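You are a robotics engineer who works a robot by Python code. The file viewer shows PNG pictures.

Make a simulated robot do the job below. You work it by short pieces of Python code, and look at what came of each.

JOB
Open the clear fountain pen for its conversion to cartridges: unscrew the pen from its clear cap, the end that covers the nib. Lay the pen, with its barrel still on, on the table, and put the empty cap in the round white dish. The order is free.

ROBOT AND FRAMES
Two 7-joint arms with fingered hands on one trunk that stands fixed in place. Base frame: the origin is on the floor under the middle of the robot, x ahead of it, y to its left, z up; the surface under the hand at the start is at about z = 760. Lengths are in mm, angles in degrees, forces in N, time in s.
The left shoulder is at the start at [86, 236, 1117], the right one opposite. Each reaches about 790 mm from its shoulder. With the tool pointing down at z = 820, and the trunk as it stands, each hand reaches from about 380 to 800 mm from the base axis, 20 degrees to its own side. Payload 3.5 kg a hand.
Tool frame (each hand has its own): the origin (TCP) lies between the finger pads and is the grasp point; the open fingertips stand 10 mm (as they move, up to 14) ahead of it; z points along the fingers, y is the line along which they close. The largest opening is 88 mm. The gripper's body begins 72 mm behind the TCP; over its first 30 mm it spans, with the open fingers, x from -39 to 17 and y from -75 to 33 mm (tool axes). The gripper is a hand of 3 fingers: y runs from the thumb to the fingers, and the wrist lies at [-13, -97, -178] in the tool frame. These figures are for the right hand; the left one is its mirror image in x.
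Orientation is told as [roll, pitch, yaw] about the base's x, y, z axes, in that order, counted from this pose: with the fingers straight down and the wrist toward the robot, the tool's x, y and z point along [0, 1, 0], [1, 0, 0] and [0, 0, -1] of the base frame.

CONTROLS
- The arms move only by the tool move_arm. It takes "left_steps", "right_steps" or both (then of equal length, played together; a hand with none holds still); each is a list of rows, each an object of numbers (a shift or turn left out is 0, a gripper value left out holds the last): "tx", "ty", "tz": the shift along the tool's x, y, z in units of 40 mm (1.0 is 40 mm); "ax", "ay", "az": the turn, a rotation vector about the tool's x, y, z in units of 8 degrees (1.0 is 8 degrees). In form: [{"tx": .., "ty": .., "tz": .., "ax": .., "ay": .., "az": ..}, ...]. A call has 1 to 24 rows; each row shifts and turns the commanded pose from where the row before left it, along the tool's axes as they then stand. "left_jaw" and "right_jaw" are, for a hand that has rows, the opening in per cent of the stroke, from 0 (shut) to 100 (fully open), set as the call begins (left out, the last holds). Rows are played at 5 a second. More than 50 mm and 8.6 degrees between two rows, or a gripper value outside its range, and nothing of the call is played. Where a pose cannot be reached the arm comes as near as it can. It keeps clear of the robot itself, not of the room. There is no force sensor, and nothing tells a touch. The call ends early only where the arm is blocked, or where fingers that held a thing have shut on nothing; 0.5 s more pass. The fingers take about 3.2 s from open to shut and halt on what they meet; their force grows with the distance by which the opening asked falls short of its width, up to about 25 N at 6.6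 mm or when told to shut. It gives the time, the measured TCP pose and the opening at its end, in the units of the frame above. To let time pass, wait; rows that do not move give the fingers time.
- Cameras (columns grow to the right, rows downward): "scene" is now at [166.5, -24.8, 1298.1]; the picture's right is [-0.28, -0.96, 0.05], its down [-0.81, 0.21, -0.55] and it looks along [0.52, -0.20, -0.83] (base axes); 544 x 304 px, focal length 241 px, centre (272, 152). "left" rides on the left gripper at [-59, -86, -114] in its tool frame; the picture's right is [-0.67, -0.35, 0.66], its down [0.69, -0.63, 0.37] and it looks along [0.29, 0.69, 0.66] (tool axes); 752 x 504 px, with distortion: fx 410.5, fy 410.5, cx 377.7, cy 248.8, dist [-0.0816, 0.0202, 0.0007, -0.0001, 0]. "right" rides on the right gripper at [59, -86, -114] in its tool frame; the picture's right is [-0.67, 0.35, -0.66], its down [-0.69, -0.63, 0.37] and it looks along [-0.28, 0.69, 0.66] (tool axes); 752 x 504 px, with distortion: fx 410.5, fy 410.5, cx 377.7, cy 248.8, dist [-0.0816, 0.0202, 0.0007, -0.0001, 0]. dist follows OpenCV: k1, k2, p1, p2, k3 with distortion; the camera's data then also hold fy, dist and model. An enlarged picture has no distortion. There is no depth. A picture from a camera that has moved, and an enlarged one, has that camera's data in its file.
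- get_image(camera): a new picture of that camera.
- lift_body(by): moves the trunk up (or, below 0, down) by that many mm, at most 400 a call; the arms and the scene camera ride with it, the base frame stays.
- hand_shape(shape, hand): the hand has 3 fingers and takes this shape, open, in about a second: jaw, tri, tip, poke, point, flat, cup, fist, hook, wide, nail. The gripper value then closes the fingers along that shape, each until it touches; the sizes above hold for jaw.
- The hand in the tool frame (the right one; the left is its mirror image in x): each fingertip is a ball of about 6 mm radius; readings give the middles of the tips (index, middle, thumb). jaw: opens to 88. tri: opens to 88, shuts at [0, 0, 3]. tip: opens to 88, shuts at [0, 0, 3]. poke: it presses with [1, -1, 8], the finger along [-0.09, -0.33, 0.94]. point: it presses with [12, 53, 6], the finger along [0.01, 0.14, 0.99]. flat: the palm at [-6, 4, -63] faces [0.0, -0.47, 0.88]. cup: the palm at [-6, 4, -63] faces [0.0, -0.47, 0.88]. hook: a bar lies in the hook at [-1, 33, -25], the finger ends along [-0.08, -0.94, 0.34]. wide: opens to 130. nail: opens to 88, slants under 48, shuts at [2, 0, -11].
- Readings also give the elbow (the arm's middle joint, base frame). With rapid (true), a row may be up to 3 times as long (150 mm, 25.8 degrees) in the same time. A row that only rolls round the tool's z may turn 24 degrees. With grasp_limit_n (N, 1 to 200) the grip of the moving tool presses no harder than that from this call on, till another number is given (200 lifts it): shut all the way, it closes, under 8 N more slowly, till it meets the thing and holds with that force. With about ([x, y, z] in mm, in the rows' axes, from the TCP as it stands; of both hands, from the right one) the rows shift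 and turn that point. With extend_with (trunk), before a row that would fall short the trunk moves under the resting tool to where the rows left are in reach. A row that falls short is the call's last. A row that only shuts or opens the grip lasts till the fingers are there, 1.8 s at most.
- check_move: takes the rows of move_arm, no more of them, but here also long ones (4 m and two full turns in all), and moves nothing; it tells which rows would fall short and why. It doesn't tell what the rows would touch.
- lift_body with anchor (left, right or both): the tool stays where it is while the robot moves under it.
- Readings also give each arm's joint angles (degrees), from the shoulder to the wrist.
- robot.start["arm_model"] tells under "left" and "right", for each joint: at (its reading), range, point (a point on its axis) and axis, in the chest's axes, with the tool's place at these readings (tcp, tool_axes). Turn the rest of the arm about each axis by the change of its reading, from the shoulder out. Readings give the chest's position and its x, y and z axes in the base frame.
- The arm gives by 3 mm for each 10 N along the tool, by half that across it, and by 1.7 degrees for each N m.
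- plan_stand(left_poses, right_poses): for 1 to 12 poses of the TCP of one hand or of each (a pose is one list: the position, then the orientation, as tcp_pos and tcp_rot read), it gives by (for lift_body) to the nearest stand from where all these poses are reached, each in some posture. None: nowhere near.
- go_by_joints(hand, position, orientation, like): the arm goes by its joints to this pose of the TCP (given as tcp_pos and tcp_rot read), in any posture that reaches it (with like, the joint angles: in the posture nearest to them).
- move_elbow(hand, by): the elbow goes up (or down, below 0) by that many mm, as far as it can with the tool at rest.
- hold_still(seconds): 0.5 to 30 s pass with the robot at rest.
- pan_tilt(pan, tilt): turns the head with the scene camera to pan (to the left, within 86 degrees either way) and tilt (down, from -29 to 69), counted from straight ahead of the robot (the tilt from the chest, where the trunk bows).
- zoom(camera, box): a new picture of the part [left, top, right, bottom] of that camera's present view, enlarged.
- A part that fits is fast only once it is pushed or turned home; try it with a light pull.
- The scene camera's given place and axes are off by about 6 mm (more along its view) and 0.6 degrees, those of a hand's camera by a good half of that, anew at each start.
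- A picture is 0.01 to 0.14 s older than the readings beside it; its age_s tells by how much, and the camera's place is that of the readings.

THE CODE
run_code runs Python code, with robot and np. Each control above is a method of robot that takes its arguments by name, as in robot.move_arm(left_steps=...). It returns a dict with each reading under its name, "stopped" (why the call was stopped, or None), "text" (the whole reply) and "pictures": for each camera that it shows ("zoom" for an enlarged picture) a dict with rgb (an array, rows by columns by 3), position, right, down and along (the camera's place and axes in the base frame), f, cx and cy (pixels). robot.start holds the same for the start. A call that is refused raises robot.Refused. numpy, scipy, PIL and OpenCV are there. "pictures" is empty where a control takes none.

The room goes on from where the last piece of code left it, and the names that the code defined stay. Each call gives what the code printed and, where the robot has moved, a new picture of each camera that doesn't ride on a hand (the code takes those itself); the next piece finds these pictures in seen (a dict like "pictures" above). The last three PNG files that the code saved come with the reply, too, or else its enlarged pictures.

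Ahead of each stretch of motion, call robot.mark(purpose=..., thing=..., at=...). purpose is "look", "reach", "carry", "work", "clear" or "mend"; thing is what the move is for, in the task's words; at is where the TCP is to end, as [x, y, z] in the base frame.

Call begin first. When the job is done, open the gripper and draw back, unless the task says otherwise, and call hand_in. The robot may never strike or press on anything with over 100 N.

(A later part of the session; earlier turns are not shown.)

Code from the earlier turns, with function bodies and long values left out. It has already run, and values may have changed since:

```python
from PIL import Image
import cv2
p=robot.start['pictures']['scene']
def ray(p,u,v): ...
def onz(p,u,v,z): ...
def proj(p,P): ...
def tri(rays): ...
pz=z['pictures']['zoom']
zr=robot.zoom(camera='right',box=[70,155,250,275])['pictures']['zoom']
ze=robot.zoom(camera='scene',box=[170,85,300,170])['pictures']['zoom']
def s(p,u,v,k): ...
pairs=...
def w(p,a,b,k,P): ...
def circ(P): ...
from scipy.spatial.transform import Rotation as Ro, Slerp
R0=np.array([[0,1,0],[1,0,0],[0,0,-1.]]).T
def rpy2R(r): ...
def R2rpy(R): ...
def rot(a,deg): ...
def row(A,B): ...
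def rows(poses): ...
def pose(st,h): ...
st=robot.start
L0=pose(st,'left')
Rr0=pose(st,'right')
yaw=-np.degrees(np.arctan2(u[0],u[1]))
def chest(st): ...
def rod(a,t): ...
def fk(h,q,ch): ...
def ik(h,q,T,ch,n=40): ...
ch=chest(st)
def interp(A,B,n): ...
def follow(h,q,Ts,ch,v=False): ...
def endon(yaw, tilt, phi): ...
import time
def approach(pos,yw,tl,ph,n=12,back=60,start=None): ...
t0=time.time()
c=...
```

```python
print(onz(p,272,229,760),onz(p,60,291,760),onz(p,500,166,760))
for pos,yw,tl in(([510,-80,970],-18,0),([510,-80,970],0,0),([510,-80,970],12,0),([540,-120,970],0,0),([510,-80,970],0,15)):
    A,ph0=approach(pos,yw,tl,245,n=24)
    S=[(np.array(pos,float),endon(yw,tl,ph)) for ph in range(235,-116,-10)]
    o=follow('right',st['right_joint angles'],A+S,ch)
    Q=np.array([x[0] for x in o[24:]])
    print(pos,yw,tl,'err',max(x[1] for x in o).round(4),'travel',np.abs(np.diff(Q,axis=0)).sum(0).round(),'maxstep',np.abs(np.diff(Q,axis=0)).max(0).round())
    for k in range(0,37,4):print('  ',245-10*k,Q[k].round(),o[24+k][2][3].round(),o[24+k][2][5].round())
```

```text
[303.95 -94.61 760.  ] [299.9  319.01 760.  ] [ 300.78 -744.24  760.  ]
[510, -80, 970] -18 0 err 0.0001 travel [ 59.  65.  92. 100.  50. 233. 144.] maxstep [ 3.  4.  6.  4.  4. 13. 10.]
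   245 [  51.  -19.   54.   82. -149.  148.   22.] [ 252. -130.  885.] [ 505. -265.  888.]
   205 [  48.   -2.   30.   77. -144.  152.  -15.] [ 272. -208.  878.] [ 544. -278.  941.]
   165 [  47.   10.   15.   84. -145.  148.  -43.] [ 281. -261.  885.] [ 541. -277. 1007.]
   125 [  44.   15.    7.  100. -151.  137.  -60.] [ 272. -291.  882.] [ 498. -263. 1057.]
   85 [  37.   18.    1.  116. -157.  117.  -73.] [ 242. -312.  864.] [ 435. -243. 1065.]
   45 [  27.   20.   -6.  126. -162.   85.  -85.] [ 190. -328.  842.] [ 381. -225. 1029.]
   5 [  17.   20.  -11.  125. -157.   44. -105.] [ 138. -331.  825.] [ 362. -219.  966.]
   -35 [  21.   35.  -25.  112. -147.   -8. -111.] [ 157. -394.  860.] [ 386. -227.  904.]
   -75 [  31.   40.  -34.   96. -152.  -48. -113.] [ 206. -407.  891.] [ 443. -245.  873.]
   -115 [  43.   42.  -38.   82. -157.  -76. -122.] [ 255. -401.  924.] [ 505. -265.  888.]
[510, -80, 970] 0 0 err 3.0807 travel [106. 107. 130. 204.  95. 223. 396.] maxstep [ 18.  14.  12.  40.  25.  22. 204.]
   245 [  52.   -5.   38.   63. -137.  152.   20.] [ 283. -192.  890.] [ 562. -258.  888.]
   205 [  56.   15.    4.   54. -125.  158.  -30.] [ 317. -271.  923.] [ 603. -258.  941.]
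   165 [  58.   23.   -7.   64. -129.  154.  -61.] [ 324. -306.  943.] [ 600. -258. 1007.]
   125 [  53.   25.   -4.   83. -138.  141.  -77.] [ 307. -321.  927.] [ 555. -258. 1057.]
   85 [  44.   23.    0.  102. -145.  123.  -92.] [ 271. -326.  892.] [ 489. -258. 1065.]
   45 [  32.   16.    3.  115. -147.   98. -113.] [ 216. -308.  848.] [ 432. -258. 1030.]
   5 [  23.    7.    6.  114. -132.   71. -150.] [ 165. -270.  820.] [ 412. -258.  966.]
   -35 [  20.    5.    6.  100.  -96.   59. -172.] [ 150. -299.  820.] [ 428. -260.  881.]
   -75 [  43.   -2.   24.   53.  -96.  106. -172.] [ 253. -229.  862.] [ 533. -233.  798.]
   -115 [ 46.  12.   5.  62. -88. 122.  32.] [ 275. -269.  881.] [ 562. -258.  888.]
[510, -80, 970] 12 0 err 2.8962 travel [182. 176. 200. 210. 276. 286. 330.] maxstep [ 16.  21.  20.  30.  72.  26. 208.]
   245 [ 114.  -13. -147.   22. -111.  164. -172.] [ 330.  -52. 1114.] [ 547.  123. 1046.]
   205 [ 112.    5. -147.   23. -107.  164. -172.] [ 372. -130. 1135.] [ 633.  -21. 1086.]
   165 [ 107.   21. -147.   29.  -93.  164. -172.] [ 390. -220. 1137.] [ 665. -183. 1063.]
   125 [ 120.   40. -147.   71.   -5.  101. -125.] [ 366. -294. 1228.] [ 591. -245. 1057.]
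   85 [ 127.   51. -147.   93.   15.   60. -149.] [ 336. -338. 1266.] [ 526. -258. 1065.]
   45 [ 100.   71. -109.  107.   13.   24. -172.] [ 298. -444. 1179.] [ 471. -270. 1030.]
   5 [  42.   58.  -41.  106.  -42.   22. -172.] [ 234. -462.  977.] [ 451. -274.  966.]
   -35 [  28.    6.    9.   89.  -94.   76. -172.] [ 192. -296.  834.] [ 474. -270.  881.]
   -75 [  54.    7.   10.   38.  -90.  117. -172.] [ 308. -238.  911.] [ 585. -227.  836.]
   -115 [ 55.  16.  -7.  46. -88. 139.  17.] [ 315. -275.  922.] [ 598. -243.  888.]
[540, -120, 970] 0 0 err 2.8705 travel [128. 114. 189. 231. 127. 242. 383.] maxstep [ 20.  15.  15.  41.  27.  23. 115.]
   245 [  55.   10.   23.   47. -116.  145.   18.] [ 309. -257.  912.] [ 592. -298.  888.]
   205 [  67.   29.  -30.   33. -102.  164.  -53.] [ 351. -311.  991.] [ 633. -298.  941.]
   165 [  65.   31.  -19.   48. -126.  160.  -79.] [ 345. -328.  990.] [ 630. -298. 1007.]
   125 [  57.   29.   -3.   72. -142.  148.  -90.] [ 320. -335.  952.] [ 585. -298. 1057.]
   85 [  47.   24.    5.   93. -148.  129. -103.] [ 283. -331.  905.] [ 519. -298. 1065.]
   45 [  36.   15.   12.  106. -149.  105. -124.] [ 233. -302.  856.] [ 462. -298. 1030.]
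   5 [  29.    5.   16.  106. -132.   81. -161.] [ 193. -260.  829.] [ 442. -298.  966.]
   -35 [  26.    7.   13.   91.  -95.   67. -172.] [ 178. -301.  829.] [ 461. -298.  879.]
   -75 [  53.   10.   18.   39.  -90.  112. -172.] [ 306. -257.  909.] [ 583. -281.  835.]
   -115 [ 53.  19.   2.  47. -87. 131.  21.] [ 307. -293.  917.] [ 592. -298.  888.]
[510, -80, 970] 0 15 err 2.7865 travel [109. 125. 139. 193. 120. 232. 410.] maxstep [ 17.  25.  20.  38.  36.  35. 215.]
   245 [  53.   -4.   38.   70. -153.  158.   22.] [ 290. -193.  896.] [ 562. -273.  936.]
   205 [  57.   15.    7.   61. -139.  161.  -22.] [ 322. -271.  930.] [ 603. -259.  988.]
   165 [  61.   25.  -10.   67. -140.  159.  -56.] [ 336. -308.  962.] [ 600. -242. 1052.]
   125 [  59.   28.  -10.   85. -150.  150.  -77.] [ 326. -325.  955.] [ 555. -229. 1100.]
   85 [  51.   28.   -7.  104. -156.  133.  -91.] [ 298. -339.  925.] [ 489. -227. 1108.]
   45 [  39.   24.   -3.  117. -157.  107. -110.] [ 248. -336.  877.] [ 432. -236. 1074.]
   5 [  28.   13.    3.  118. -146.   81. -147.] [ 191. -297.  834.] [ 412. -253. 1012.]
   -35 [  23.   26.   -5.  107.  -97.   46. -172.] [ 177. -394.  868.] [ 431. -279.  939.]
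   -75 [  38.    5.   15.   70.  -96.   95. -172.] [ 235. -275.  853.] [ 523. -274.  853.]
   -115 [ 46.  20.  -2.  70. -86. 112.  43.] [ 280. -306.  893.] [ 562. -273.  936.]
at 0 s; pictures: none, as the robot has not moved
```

```python
def ik2(h,q,T,ch,elb,n=60,lim=False):
    # IK without wrist limits, elbow drawn toward elb
    q=np.array(q,float)
    for k in range(n):
        p_,R,P,A=fk(h,q,ch)
        e=np.r_[(T[0]-p_)/300,Ro.from_matrix(T[1]@R.T).as_rotvec()]
        J=np.r_[np.cross(A,p_-P).T/300,A.T]
        Jp=J.T@np.linalg.inv(J@J.T+1e-6*np.eye(6))
        Je=np.zeros((3,7));Je[:,:3]=np.cross(A[:3],P[3]-P[:3]).T/300
        N=np.eye(7)-Jp@J
        dn=N@Je.T@((np.array(elb)-P[3])/300)
        dq=Jp@e+2*dn
        if np.linalg.norm(e)<1e-4 and np.linalg.norm(dn)<2e-3:break
        q=q+np.degrees(dq*min(1,0.2/np.abs(dq).max()))
    return q,np.linalg.norm(e),P
for pos,yw,tl in(([510,-80,970],-18,0),([510,-80,970],-30,0),([510,-80,970],-45,0),([480,-80,970],0,0)):
  for elb in ([200,-430,900],[200,-520,1050]):
    A,ph0=approach(pos,yw,tl,200,n=24)
    q=follow('right',st['right_joint angles'],A,ch)[-1][0]
    out={}
    for rng in (range(200,471,10),range(200,-41,-10)):
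        qq=q
        for ph in rng:
            qq,e,P=ik2('right',qq,(np.array(pos,float),endon(yw,tl,ph)),ch,elb);out[ph]=(qq,e,P)
    print(pos,yw,tl,elb)
    for ph in range(-30,471,40):print('  ',ph,out[ph][0].round(),round(out[ph][1],3),out[ph][2][3].round())
```

```text
[510, -80, 970] -18 0 [200, -430, 900]
   -30 [  19.   32.  -22.  114. -208.   -2.  -52.] 0.0 [ 149. -383.  851.]
   10 [  27.   46.  -29.  126. -179.   36.  -53.] 0.0 [ 185. -434.  903.]
   50 [  33.   42.  -19.  126. -150.   68.  -58.] 0.0 [ 215. -418.  906.]
   90 [  41.   41.  -15.  114. -128.   89.  -49.] 0.0 [ 251. -404.  923.]
   130 [  46.   39.  -16.   98. -105.   99.  -38.] 0.0 [ 275. -392.  936.]
   170 [ 48.  38. -20.  83. -82. 102. -22.] 0.0 [ 283. -382.  937.]
   210 [ 46.  37. -26.  77. -55.  94.  -1.] 0.0 [ 272. -379.  923.]
   250 [ 39.  39. -33.  83. -23.  74.  23.] 0.0 [ 243. -393.  906.]
   290 [ 32.  43. -38.  98.  14.  45.  38.] 0.0 [ 208. -417.  901.]
   330 [ 28.  47. -37. 115.  86.  20.  14.] 0.0 [ 186. -436.  905.]
   370 [ 28.  46. -29. 126. 180.  36. -51.] 0.0 [ 186. -435.  905.]
   410 [ 33.  43. -20. 126. 210.  68. -57.] 0.0 [ 216. -419.  908.]
   450 [ 41.  40. -14. 114. 232.  89. -49.] 0.0 [ 251. -402.  922.]
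[510, -80, 970] -18 0 [200, -520, 1050]
   -30 [  53.   63.  -71.  116. -273.   52.   11.] 0.0 [ 255. -464. 1009.]
   10 [  52.   67.  -63.  127. -216.   41.    3.] 0.0 [ 247. -477. 1026.]
   50 [  54.   68.  -51.  127. -150.   40.  -18.] 0.0 [ 250. -480. 1040.]
   90 [ 58.  67. -47. 115. -97.  51. -35.] 0.0 [ 266. -471. 1051.]
   130 [ 63.  63. -51.  99. -65.  67. -40.] 0.0 [ 287. -453. 1051.]
   170 [ 65.  57. -58.  84. -42.  83. -36.] 0.0 [ 304. -431. 1038.]
   210 [ 63.  53. -64.  78. -18.  89. -23.] 0.0 [ 305. -419. 1015.]
   250 [ 59.  54. -70.  84.  11.  82.  -6.] 0.0 [ 291. -426.  998.]
   290 [ 55.  58. -73.  99.  45.  67.   7.] 0.0 [ 271. -445.  996.]
   330 [ 53.  63. -72. 116.  87.  53.  11.] 0.0 [ 256. -464. 1010.]
   370 [ 53.  67. -63. 127. 143.  42.   4.] 0.0 [ 248. -477. 1028.]
   410 [ 54.  68. -51. 127. 210.  40. -17.] 0.0 [ 250. -480. 1043.]
   450 [ 58.  66. -46. 115. 263.  51. -35.] 0.0 [ 266. -471. 1050.]
[510, -80, 970] -30 0 [200, -430, 900]
   -30 [  29.   47.  -44.  120. -258.   40.  -18.] 0.0 [ 191. -432.  905.]
   10 [  30.   45.  -37.  131. -207.   55.  -38.] 0.0 [ 197. -426.  903.]
   50 [  34.   42.  -25.  131. -171.   75.  -40.] 0.0 [ 220. -413.  906.]
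   90 [  39.   41.  -17.  122. -139.   85.  -31.] 0.0 [ 242. -407.  917.]
   130 [  41.   41.  -14.  108. -109.   87.  -20.] 0.0 [ 253. -403.  924.]
   170 [ 41.  40. -18.  95. -79.  83.  -9.] 0.0 [ 253. -401.  922.]
   210 [ 38.  40. -24.  89. -48.  74.   5.] 0.0 [ 240. -401.  911.]
   250 [ 34.  42. -34.  93. -10.  57.  14.] 0.0 [ 218. -410.  902.]
   290 [ 31.  45. -42. 105.  40.  42.   8.] 0.0 [ 199. -424.  902.]
   330 [ 30.  47. -44. 120. 102.  40. -18.] 0.0 [ 192. -432.  905.]
   370 [ 30.  45. -37. 131. 152.  55. -38.] 0.0 [ 198. -427.  904.]
   410 [ 34.  42. -25. 131. 189.  75. -40.] 0.0 [ 220. -414.  907.]
   450 [ 39.  41. -16. 122. 220.  86. -31.] 0.0 [ 242. -405.  916.]
[510, -80, 970] -30 0 [200, -520, 1050]
   -30 [  53.   60.  -74.  121. -264.   68.  -12.] 0.0 [ 262. -453.  998.]
   10 [  55.   62.  -67.  132. -222.   66.   -8.] 0.0 [ 263. -460. 1014.]
   50 [  56.   65.  -55.  133. -173.   58.   -1.] 0.0 [ 262. -469. 1036.]
   90 [  57.   67.  -47.  123. -119.   49.   -6.] 0.0 [ 262. -473. 1049.]
   130 [ 59.  66. -49. 109. -70.  51. -21.] 0.0 [ 268. -468. 1050.]
   170 [ 60.  63. -56.  96. -33.  61. -28.] 0.0 [ 278. -457. 1038.]
   210 [ 58.  59. -64.  90.  -5.  70. -25.] 0.0 [ 281. -446. 1017.]
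   250 [ 56.  57. -71.  94.  25.  71. -19.] 0.0 [ 275. -443. 1001.]
   290 [ 54.  58. -75. 106.  59.  69. -15.] 0.0 [ 267. -447.  993.]
   330 [ 54.  60. -75. 121.  96.  68. -12.] 0.0 [ 263. -453.  999.]
   370 [ 55.  62. -67. 132. 138.  66.  -7.] 0.0 [ 264. -460. 1016.]
   410 [ 57.  65. -55. 133. 187.  58.  -0.] 0.0 [ 263. -469. 1038.]
   450 [ 57.  67. -47. 123. 241.  49.  -6.] 0.0 [ 262. -473. 1049.]
[510, -80, 970] -45 0 [200, -430, 900]
   -30 [  34.   43.  -53.  123. -261.   67.  -40.] 0.0 [ 211. -412.  899.]
   10 [  36.   40.  -47.  132. -231.   84.  -39.] 0.0 [ 225. -399.  898.]
   50 [  39.   39.  -35.  135. -198.   93.  -28.] 0.0 [ 241. -394.  906.]
   90 [  39.   40.  -22.  129. -159.   88.  -10.] 0.0 [ 244. -402.  915.]
   130 [  37.   41.  -16.  119. -121.   75.    3.] 0.0 [ 234. -411.  915.]
   170 [ 34.  42. -17. 108. -83.  61.  10.] 0.0 [ 220. -418.  910.]
   210 [ 31.  43. -25. 102. -39.  48.   7.] 0.0 [ 206. -421.  903.]
   250 [ 31.  45. -38. 104.  16.  43. -11.] 0.0 [ 199. -425.  902.]
   290 [ 32.  45. -49. 112.  64.  51. -31.] 0.0 [ 201. -422.  902.]
   330 [ 34.  43. -52. 123.  99.  67. -40.] 0.0 [ 210. -412.  898.]
   370 [ 36.  40. -47. 132. 129.  84. -39.] 0.0 [ 225. -399.  898.]
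   410 [ 39.  39. -35. 135. 162.  93. -28.] 0.0 [ 241. -393.  905.]
   450 [ 39.  40. -22. 129. 201.  88. -10.] 0.0 [ 243. -401.  914.]
[510, -80, 970] -45 0 [200, -520, 1050]
   -30 [  55.   53.  -77.  123. -265.   92.  -36.] 0.0 [ 279. -425.  979.]
   10 [  59.   53.  -72.  133. -234.   98.  -22.] 0.0 [ 292. -422.  995.]
   50 [  61.   58.  -61.  136. -193.   86.    5.] 0.0 [ 292. -439. 1026.]
   90 [  59.   65.  -51.  130. -148.   59.   24.] 0.0 [ 272. -464. 1046.]
   130 [ 56.  68. -48. 120. -94.  36.  17.] 0.0 [ 256. -477. 1048.]
   170 [ 55.  68. -55. 109. -25.  34. -20.] 0.0 [ 253. -477. 1040.]
   210 [ 54.  64. -64. 104.  17.  49. -39.] 0.0 [ 258. -467. 1021.]
   250 [ 54.  59. -73. 105.  46.  65. -43.] 0.0 [ 265. -452. 1000.]
   290 [ 53.  55. -77. 112.  70.  79. -42.] 0.0 [ 270. -438.  983.]
   330 [ 55.  52. -77. 123.  95.  92. -37.] 0.0 [ 279. -425.  978.]
   370 [ 58.  53. -71. 133. 126.  98. -22.] 0.0 [ 291. -422.  994.]
   410 [ 61.  58. -61. 136. 167.  86.   4.] 0.0 [ 291. -439. 1025.]
   450 [ 59.  65. -50. 130. 212.  59.  23.] 0.0 [ 272. -464. 1045.]
[480, -80, 970] 0 0 [200, -430, 900]
   -30 [  26.   46.  -30.  110.   -5.   21. -250.] 0.0 [ 178. -437.  902.]
   10 [  24.   46.  -21.  122. -118.   30. -107.] 0.0 [ 172. -439.  902.]
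   50 [  32.   42.  -14.  121. -125.   71.  -85.] 0.0 [ 210. -421.  906.]
   90 [  43.   40.  -13.  108. -119.  101.  -72.] 0.0 [ 260. -400.  927.]
   130 [  51.   38.  -18.   90. -108.  119.  -59.] 0.0 [ 294. -379.  948.]
   170 [ 55.  35. -24.  74. -92. 128. -41.] 0.0 [ 309. -359.  951.]
   210 [ 52.  33. -28.  67. -67. 121. -11.] 0.0 [ 299. -353.  935.]
   250 [ 44.  36. -33.  75. -36.  95.  27.] 0.0 [ 264. -375.  912.]
   290 [ 34.  42. -35.  92. -10.  60.  62.] 0.0 [ 218. -412.  903.]
   330 [ 27.  48. -32. 110.  -0.  21. 106.] 0.0 [ 181. -441.  907.]
   370 [ 24.  46. -21. 122.  77. -29.  88.] 0.0 [ 173. -441.  903.]
   410 [ 32.  43. -14. 121.  94. -71. 134.] 0.0 [ 211. -422.  907.]
   450 [  43.   40.  -14.  108.  124. -101.  170.] 0.0 [ 260. -401.  929.]
[480, -80, 970] 0 0 [200, -520, 1050]
   -30 [  52.   65.  -69.  111. -303.   43.   50.] 0.0 [ 246. -474. 1017.]
   10 [  45.   69.  -52.  123. -214.    8.   15.] 0.0 [ 221. -491. 1021.]
   50 [  51.   70.  -47.  122. -103.   32.  -65.] 0.0 [ 237. -489. 1045.]
   90 [ 60.  66. -47. 109. -81.  63. -66.] 0.0 [ 271. -467. 1052.]
   130 [ 67.  59. -53.  91. -67.  89. -60.] 0.0 [ 306. -434. 1052.]
   170 [ 70.  51. -60.  75. -55. 110. -50.] 0.0 [ 327. -401. 1038.]
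   210 [ 67.  47. -65.  68. -36. 115. -28.] 0.0 [ 326. -387. 1012.]
   250 [ 61.  50. -70.  76.  -7. 100.   2.] 0.0 [ 306. -406.  997.]
   290 [ 56.  57. -72.  93.  24.  74.  29.] 0.0 [ 276. -441.  999.]
   330 [ 52.  66. -70. 111.  58.  44.  49.] 0.0 [ 247. -474. 1019.]
   370 [ 50.  72. -60. 123. 126.  12.  36.] 0.0 [ 230. -492. 1040.]
   410 [ 52.  71. -47. 122. 258.  31. -65.] 0.0 [ 238. -489. 1046.]
   450 [ 60.  66. -47. 109. 279.  63. -66.] 0.0 [ 271. -467. 1053.]
at 0 s; pictures: none, as the robot has not moved
```

```python
def ease(n):
    if n<=2:return np.arange(1,n+1)/n
    w=np.ones(n);w[0]=w[-1]=.5
    if n>=7:w[0]=w[-1]=.35;w[1]=w[-2]=.75
    return np.cumsum(w)/w.sum()
def sample(fn,mm=42,dg=7.8,nmin=1):
    for n in range(nmin,200):
        P=[fn(0)]+[fn(min(1,t)) for t in ease(n)]
        if all(np.linalg.norm(b[0]-a[0])<=mm and np.degrees(Ro.from_matrix(a[1].T@b[1]).magnitude())<=dg for a,b in zip(P[:-1],P[1:])):return P
def bez(C,t):
    C=[np.array(c,float) for c in C]
    while len(C)>1:C=[a+(b-a)*t for a,b in zip(C[:-1],C[1:])]
    return C[0]
def path(A,B,via=()):
    sl=Slerp([0,1],Ro.from_matrix([A[1],B[1]]))
    return lambda t:(bez([A[0],*via,B[0]],t),sl(t).as_matrix())
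def show(st,hs=('left','right')):
    print('t',st['t'],'stopped',st['stopped'])
    for h in hs:print(h,*[f"{k}={st[h+'_'+k]}" for k in('tcp_pos','tcp_rot','opening','fingertips','joint angles','elbow')])
def save(pic,name,k=1):
    im=Image.fromarray(pic['rgb']);im.resize((im.width*k,im.height*k),Image.LANCZOS).save(name)
Gu=(np.array([600,-170,820.]),rpy2R([0,0,yaw]))
P=sample(path(L0,Gu,via=[[590,-130,900]]));print(len(P))
robot.mark(purpose='reach',thing='barrel of the clear fountain pen',at=[600,-170,770])
st=robot.move_arm(left_steps=rows(P),left_jaw=48);show(st);print(st['chest position'])
l=robot.get_image(camera='left')['pictures']['left'];save(l,'a.png',2)
r=robot.get_image(camera='right')['pictures']['right'];save(r,'b.png',2)
```

```text
16
t 4.3 stopped None
left tcp_pos=[601.0, -170.1, 822.1] tcp_rot=[0.1, 0.0, -17.9] opening=41.8 fingertips=[[-5.3, 26.9, 3.4], [9.4, 27.0, 3.5], [-0.8, -26.4, 3.7]] joint angles=[89.6, -1.8, -69.3, 44.3, 62.7, -69.8, 73.9] elbow=[356.0, 113.7, 1043.0]
right tcp_pos=[472.2, -302.3, 1029.9] tcp_rot=[0.2, 0.2, -0.1] opening=87.8 fingertips=[[4.5, 49.4, 2.1], [-9.0, 49.9, 3.4], [0.0, -49.7, 0.8]] joint angles=[59.4, 93.6, -29.3, 127.0, -130.2, 90.8, -152.6] elbow=[177.1, -521.0, 1158.2]
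[29.2, -1.8, 1111.8]
at 4 s; pictures: scene, a.png, b.png
```

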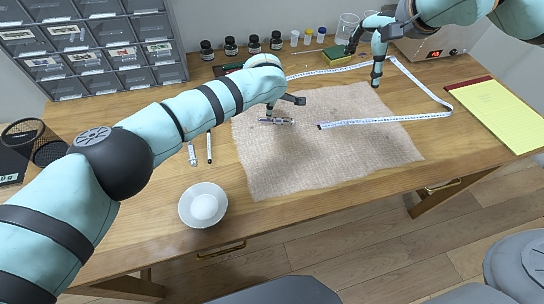

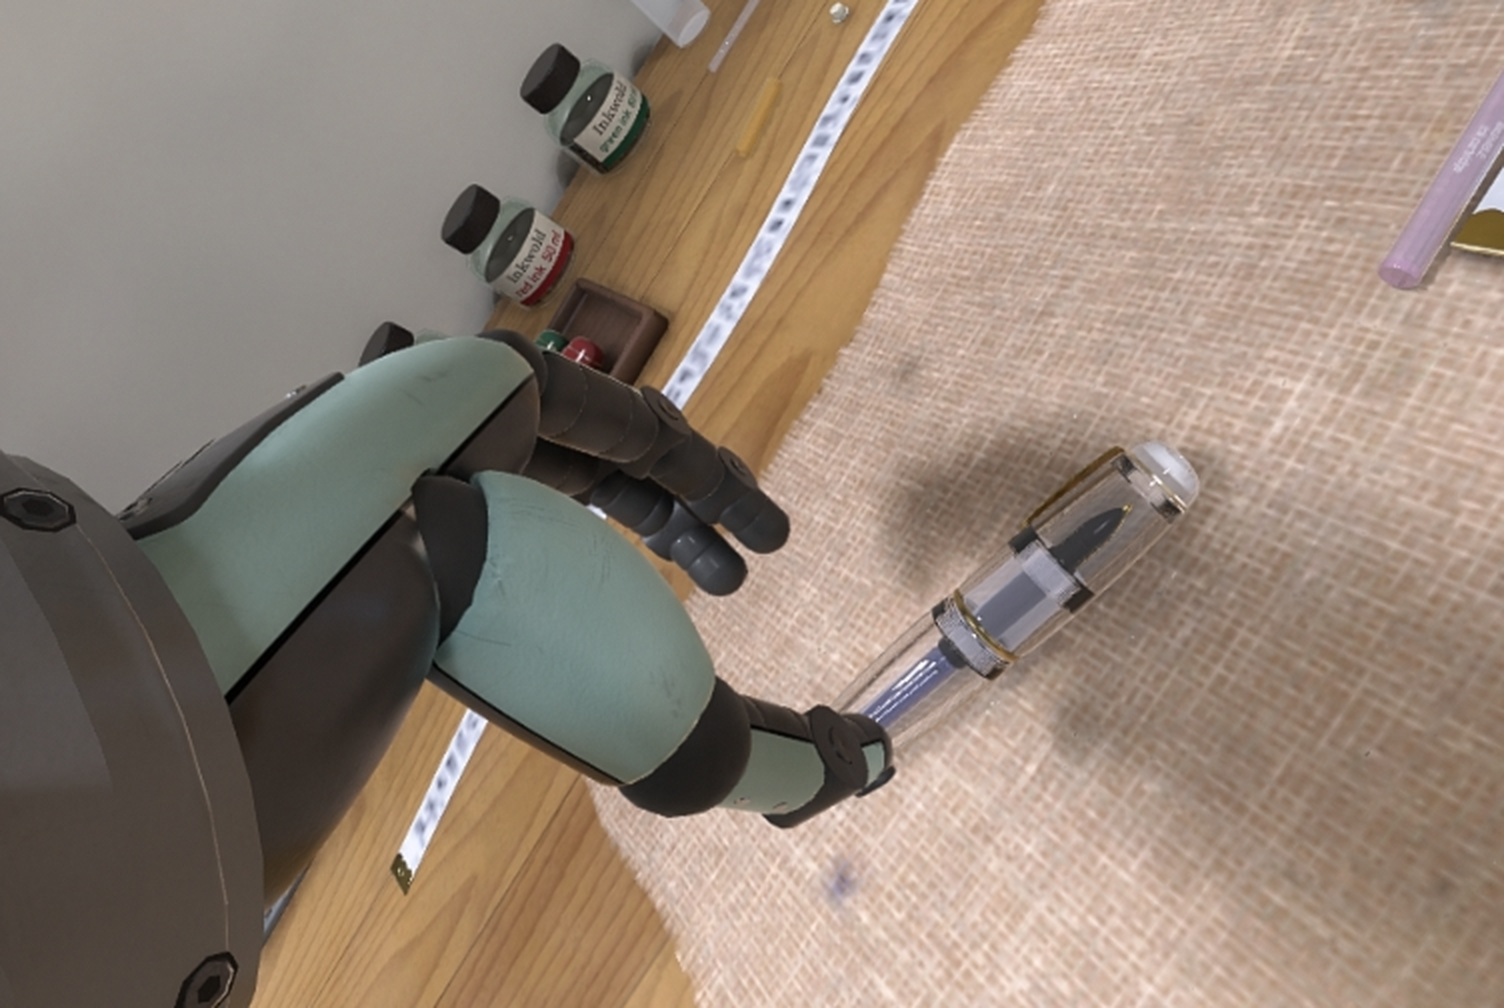

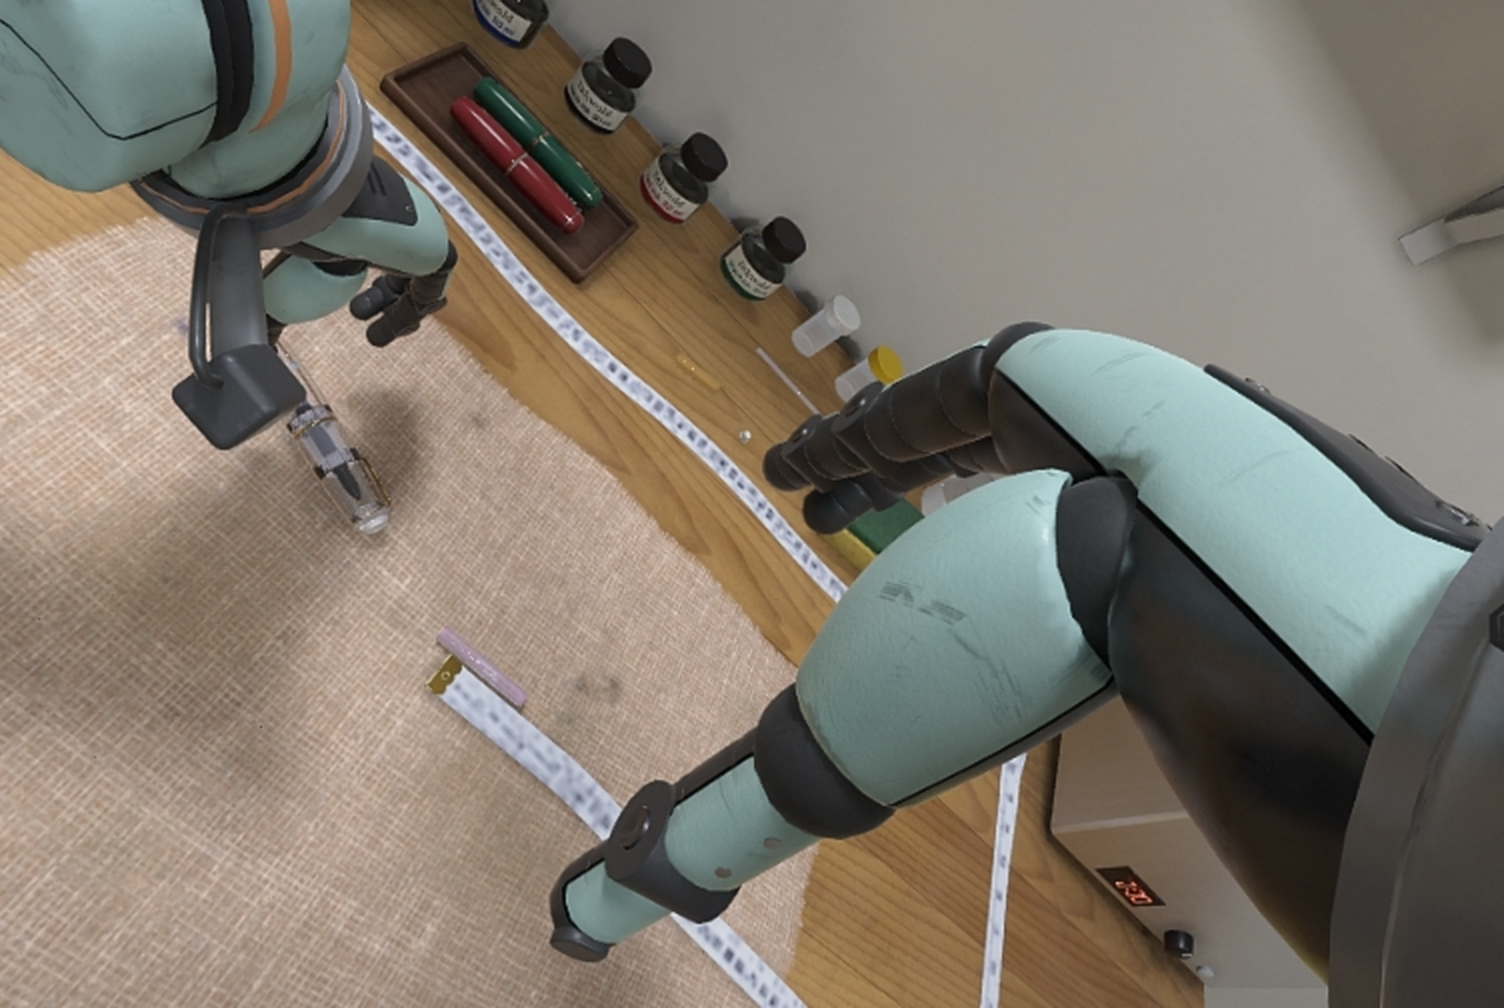

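```python
def tips(st,h):
    T=pose(st,h);return np.array([T[0]+T[1]@np.array(t) for t in st[h+'_fingertips']])
def draw(pic,name,k=2,balls=(),lines=()):
    im=np.array(Image.fromarray(pic['rgb']).resize((pic['rgb'].shape[1]*k,pic['rgb'].shape[0]*k),Image.LANCZOS))
    for P,rad in balls:
        c=(proj(pic,P)+.5)*k-.5;rr=rad*pic['f']*k/((P-pic['position'])@pic['along'])
        if rr>0 and np.abs(c).max()<1e4:cv2.circle(im,tuple(int(round(x)) for x in c),int(round(rr)),(255,0,0),1,cv2.LINE_AA)
    for Ln in lines:
        c=np.array([(proj(pic,P)+.5)*k-.5 for P in Ln]);cv2.polylines(im,[c.round().astype(np.int32)],False,(0,255,0),1,cv2.LINE_AA)
    Image.fromarray(im).save(name)
st1=st;l1=l;r1=r
zl1=robot.zoom(camera='left',box=[330,205,630,405])['pictures']['zoom']
draw(zl1,'a.png',balls=[(t,6) for t in tips(st,'left')])
zr1=robot.zoom(camera='right',box=[150,110,450,310])['pictures']['zoom']
draw(zr1,'b.png',balls=[(t,6) for t in np.r_[tips(st,'left'),tips(st,'right')]])
zs1=robot.zoom(camera='scene',box=[235,85,335,141])['pictures']['zoom']
draw(zs1,'c.png',3,balls=[(t,6) for t in tips(st,'left')])
for n,c in dict(ink=(842,880),nib=(1132,507),mouth=(982,627),ink2=(906,371)).items():
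    print(n,tri([s(l,*c,2),s(zr,*pairs[n][1],2),s(pz,*pairs[n][0],3)]),onz(l,c[0]/2,c[1]/2,760),onz(l,c[0]/2,c[1]/2,770))
```

```text
ink (array([ 596.79, -118.42,  758.66]), [np.float64(3.1347058882830217), np.float64(2.6659341829344054), np.float64(2.4335427482976333)]) [ 599.   -120.04  760.  ] [ 593.38 -124.49  770.  ]
nib (array([ 585.07, -229.65,  765.47]), [np.float64(1.7729550406082002), np.float64(1.0613139773142664), np.float64(1.6986682023404214)]) [ 589.64 -231.13  760.  ] [ 584.54 -229.29  770.  ]
mouth (array([ 596.61, -190.28,  769.51]), [np.float64(2.6826216731883643), np.float64(0.9676903119615212), np.float64(2.665111605891904)]) [ 605.25 -189.72  760.  ] [ 599.27 -190.22  770.  ]
ink2 (array([ 673.09, -240.29,  757.33]), [np.float64(1.8928396746370826), np.float64(0.34932491293392126), np.float64(2.2259371778844947)]) [ 672.8  -240.14  760.  ] [ 662.99 -237.78  770.  ]
at 4 s; pictures: a.png, b.png, c.png
```

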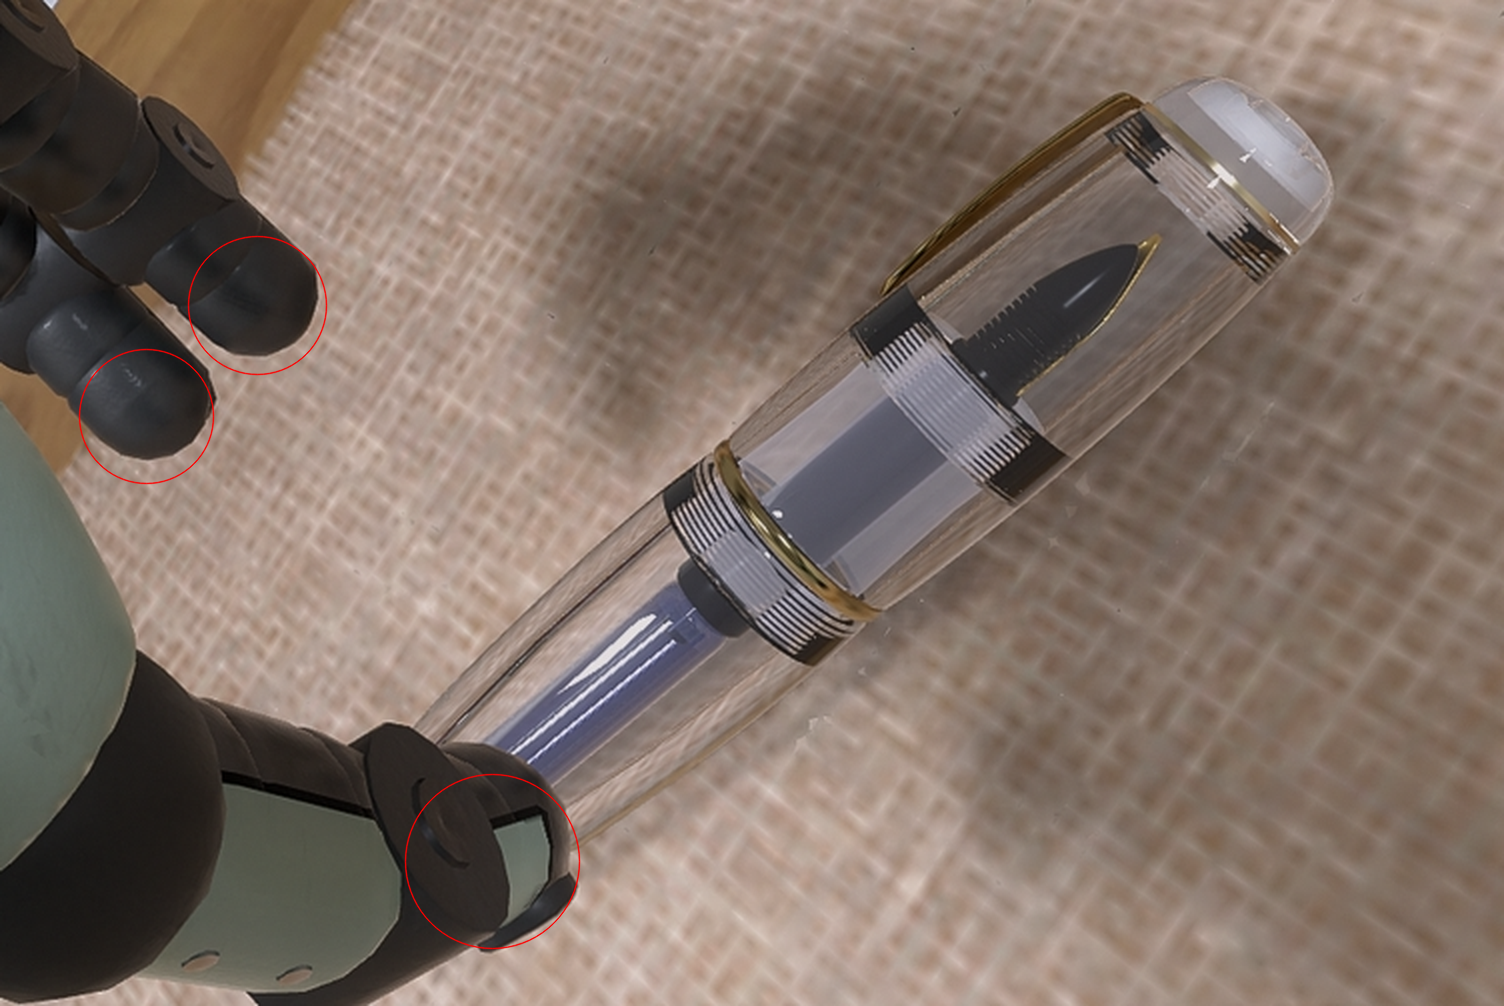

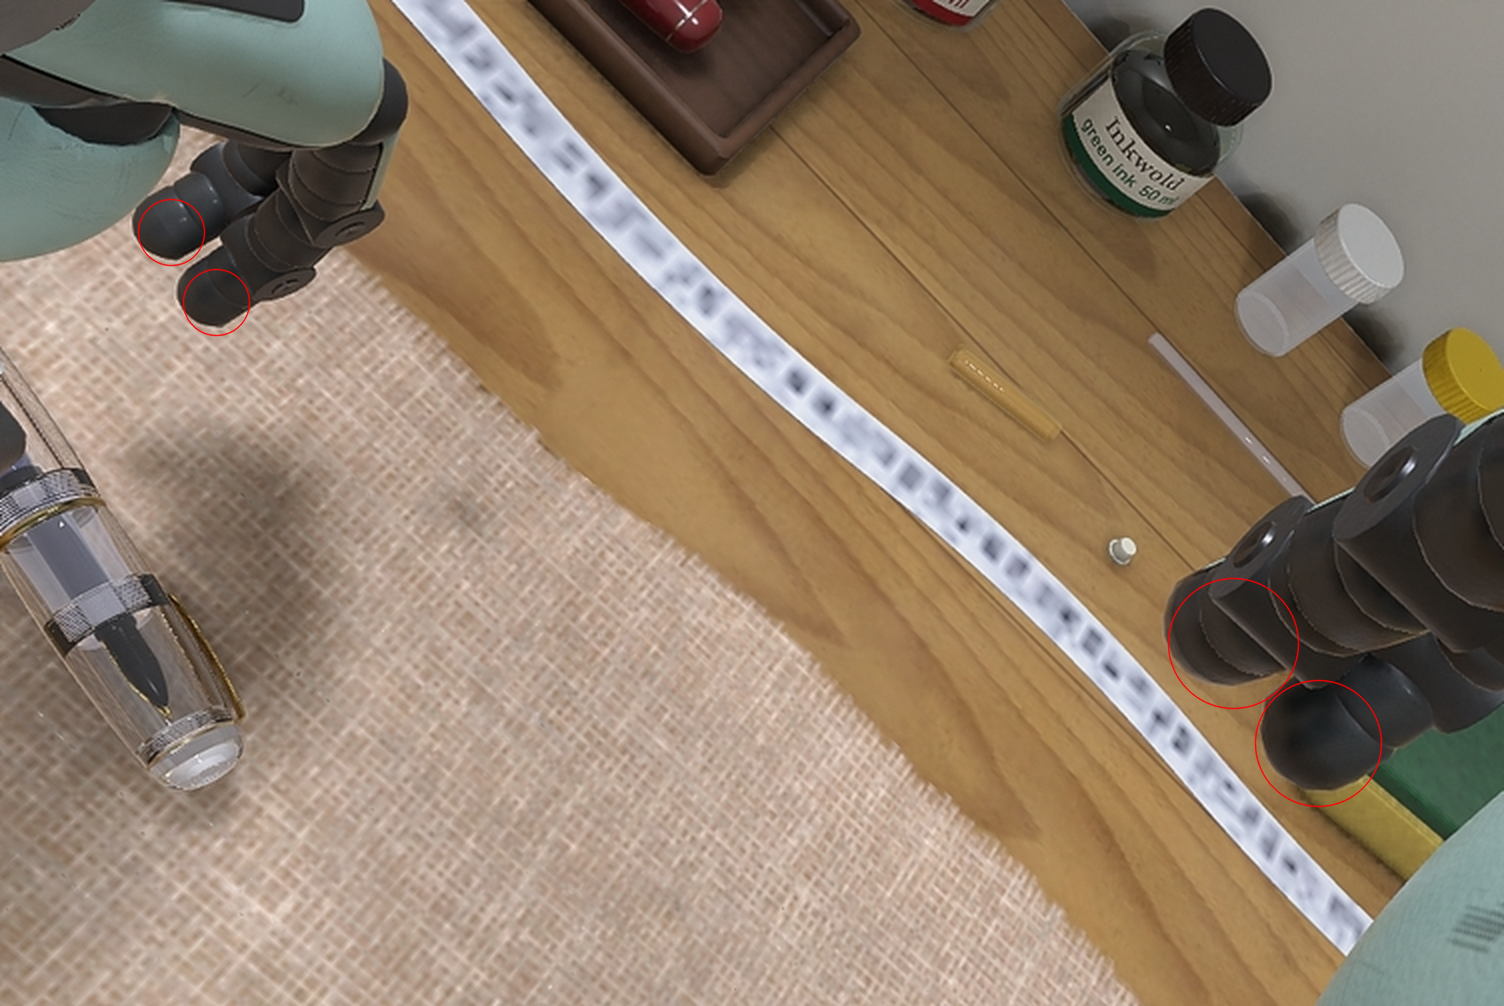

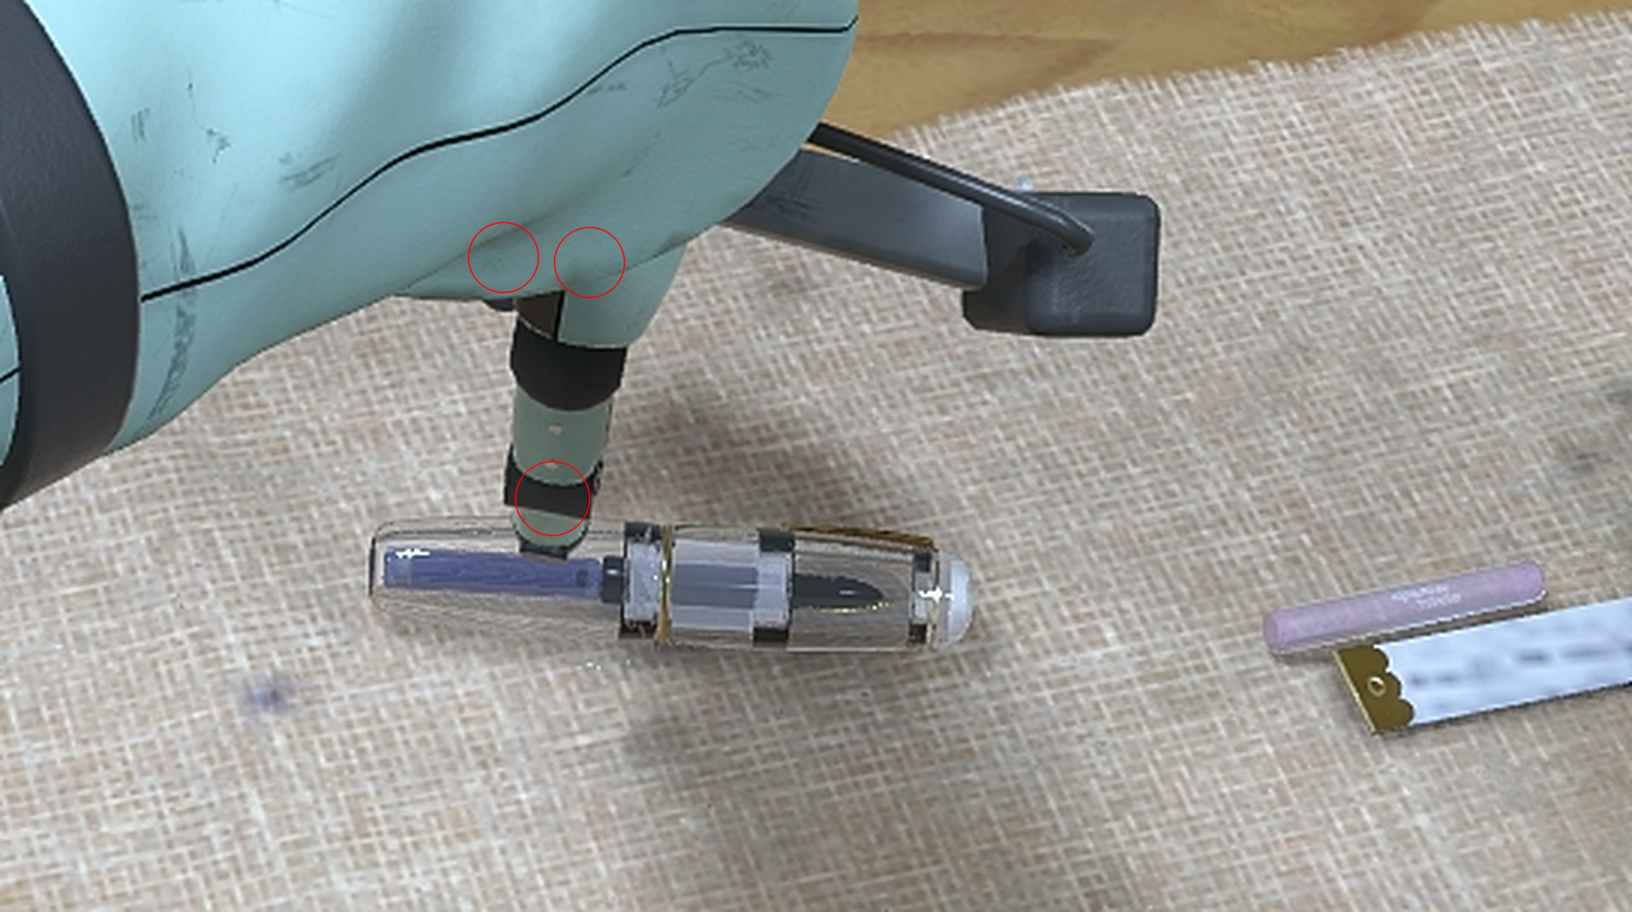

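```python
from scipy.optimize import least_squares
def camR(p):return np.array([p['right'],p['down'],p['along']]).T
def moved(pic,A,B):
    q=dict(pic);D=B[1]@A[1].T;q['position']=B[0]+D@(pic['position']-A[0])
    for k in('right','down','along'):q[k]=D@pic[k]
    return q
l0=moved(l1,pose(st1,'left'),L0)
def corr(pic,x):
    q=dict(pic);R=camR(pic);q['position']=pic['position']+R@x[:3];R=R@Ro.from_rotvec(np.radians(x[3:])).as_matrix()
    q['right'],q['down'],q['along']=R.T;return q
OB=[('ink','s',pz,241,637,3,.7),('ink','r',zr,190,97,2,.7),('ink','l',l1,842,880,2,.7),
('ink2','s',pz,965,58,3,1.2),('ink2','r',zr,1418,492,2,1.2),('ink2','l',l1,906,371,2,1.2),
('nib','s',pz,1109,505,3,.5),('nib','r',zr,942,812,2,.5),('nib','l',zl1,1158,237,2,.4),
('ring','s',pz,793,480,3,.5),('ring','r',zr,752,512,2,.5),('ring','l',zl1,802,527,2,.4),
('end','s',pz,382,456,3,.6),('end','r',zr,502,125,2,.6),
('top','s',pz,1172,500,3,.6),('top','r',zr,980,858,2,.6),('top','l',zl1,1221,175,2,.4),
('tape','s',ze,233,88,2,.8),('tape','l',l0,523,123,1,1.2),('tape','l',l1,404,872,2,.8),
('needle','s',ze,201,298,2,1),('needle','l',l0,584,206,1,1.5),
('mk','s',ze,356,263,2,2),('mk','l',l0,639,149,1,2),('mk','r',r1,38,49,1,3),
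('plug','l',l1,839,13,2,1),('plug','r',zr1,1123,550,2,1),
('pur','l',l1,1398,272,2,.6),('pur','r',r1,444,636,2,1),('pur','s',zs1,1275,632,3,.7),
('li','l',zl1,255,292,2,.4),('lm','l',zl1,146,395,2,.4),('li','r',zr1,212,293,2,.7),('lm','r',zr1,166,226,2,.7),('lt','s',zs1,550,515,3,1.2),
('ri','r',zr1,1228,624,2,.5),('rm','r',zr1,1322,728,2,.5)]
names=sorted({o[0] for o in OB});ci=dict(s=0,l=1,r=2)
known=dict(zip(['li','lm','lt','ri','rm'],np.r_[tips(st1,'left'),tips(st1,'right')[:2]]))
X0=[known[n] if n in known else tri([s(o[2],o[3],o[4],o[5]) for o in OB if o[0]==n])[0] for n in names]
def res(x):
    C=x[:18].reshape(3,6);zt=x[18];X=dict(zip(names,x[19:].reshape(-1,3)));out=[]
    for n,c,pic,u_,v_,k,sg in OB:
        o,d=s(corr(pic,C[ci[c]]),u_,v_,k);out+=list(np.cross(X[n]-o,d)/sg)
    out+=list(C[0]/[4,4,7,.4,.4,.4])+list(C[1]/[2,2,3,.22,.22,.22])+list(C[2]/[2,2,3,.22,.22,.22])
    for n in known:out+=list((X[n]-known[n])/1.0)
    for n,h,sg in(('ink',.3,.5),('ink2',.3,.5),('tape',.7,.7),('ring',10.4,.5),('pur',4,1),('mk',6,2)):out.append((X[n][2]-zt-h)/sg)
    return np.array(out)
so=least_squares(res,np.r_[np.zeros(18),760,np.ravel(X0)])
CC=so.x[:18].reshape(3,6);sd=np.sqrt(np.diag(np.linalg.inv(so.jac.T@so.jac)))
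print(so.cost,CC,so.x[18],sd[18]);XX=dict(zip(names,so.x[19:].reshape(-1,3)))
for n,e in zip(names,sd[19:].reshape(-1,3)):print(n,XX[n],e,known.get(n))
for a,b in(('end','top'),('ring','top')):
    d=XX[a]-XX[b];print(np.linalg.norm(d),-np.degrees(np.arctan2(d[0],d[1])))
print(w(zl1,(722,441),(882,613),2,XX['ring']))
```

```text
11.021737171665412 [[ -1.93   0.48 -10.33   0.12   0.09   0.27]
 [  0.65   0.43  -4.75  -0.13  -0.12  -0.16]
 [ -0.04   1.29   2.56   0.02   0.03   0.02]] 757.9801562188874 1.766329886980666
end [ 612.76 -141.22  770.08] [1.9  0.81 2.39] None
ink [ 596.9  -118.26  758.43] [1.52 0.84 1.8 ] None
ink2 [ 673.13 -241.22  758.26] [1.99 0.98 1.83] None
li [ 625.12 -183.65  818.6 ] [0.81 0.64 0.82] [ 624.97 -183.41  818.69]
lm [ 629.69 -170.    818.72] [0.81 0.66 0.82] [ 629.58 -169.45  818.62]
lt [ 575.64 -162.39  818.3 ] [0.9  0.85 0.92] [ 575.63 -162.74  818.4 ]
mk [645.59  -2.87 763.45] [2.46 1.62 2.41] None
needle [640.72  58.86 765.16] [4.62 1.37 5.81] None
nib [ 583.73 -230.45  767.78] [1.77 0.71 2.53] None
plug [ 823.67 -377.9   761.11] [5.55 2.51 3.93] None
pur [ 564.03 -299.29  761.82] [1.54 0.98 1.98] None
ri [ 521.66 -297.4  1027.5 ] [0.86 0.71 0.82] [ 521.6  -297.88 1027.64]
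ring [ 596.93 -191.42  768.53] [1.51 0.65 1.81] None
rm [ 522.24 -311.37 1026.49] [0.85 0.74 0.82] [ 522.07 -311.38 1026.29]
tape [764.18  33.53 758.27] [2.07 1.36 1.75] None
top [ 580.68 -237.26  770.48] [1.85 0.77 2.72] None
101.26165270239159 -18.471992804593842
48.68227376887569 -19.521180857957216
20.841045529938523
at 4 s; pictures: none, as the robot has not moved
```

```python
G=(np.array([603.6,-171.8,769.8]),rpy2R([0,0,-18.3]))
P=sample(path(pose(st,'left'),G,via=[[603.6,-171.8,800]]),mm=16);print(len(P))
robot.mark(purpose='reach',thing='barrel of the clear fountain pen',at=[603.6,-171.8,769.8])
st=robot.move_arm(left_steps=rows(P),left_jaw=38);show(st,['left'])
zl=robot.zoom(camera='left',box=[290,170,620,420])['pictures']['zoom']
draw(corr(zl,CC[1]),'a.png',balls=[(t,6) for t in tips(st,'left')]+[(XX['ring'],10.4),(XX['nib'],.5)])
zs=robot.zoom(camera='right',box=[70,125,280,275])['pictures']['zoom'];save(zs,'b.png',2)
```

```text
6
t 5.8 stopped None
left tcp_pos=[603.8, -171.2, 772.1] tcp_rot=[0.2, 0.0, -18.1] opening=32.7 fingertips=[[-4.4, 22.8, 2.5], [9.7, 22.7, 3.1], [-0.4, -23.1, 2.2]] joint angles=[90.8, -8.7, -83.4, 28.7, 69.9, -54.7, 68.3] elbow=[337.6, 81.6, 1031.8]
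at 6 s; pictures: scene, a.png, b.png
```

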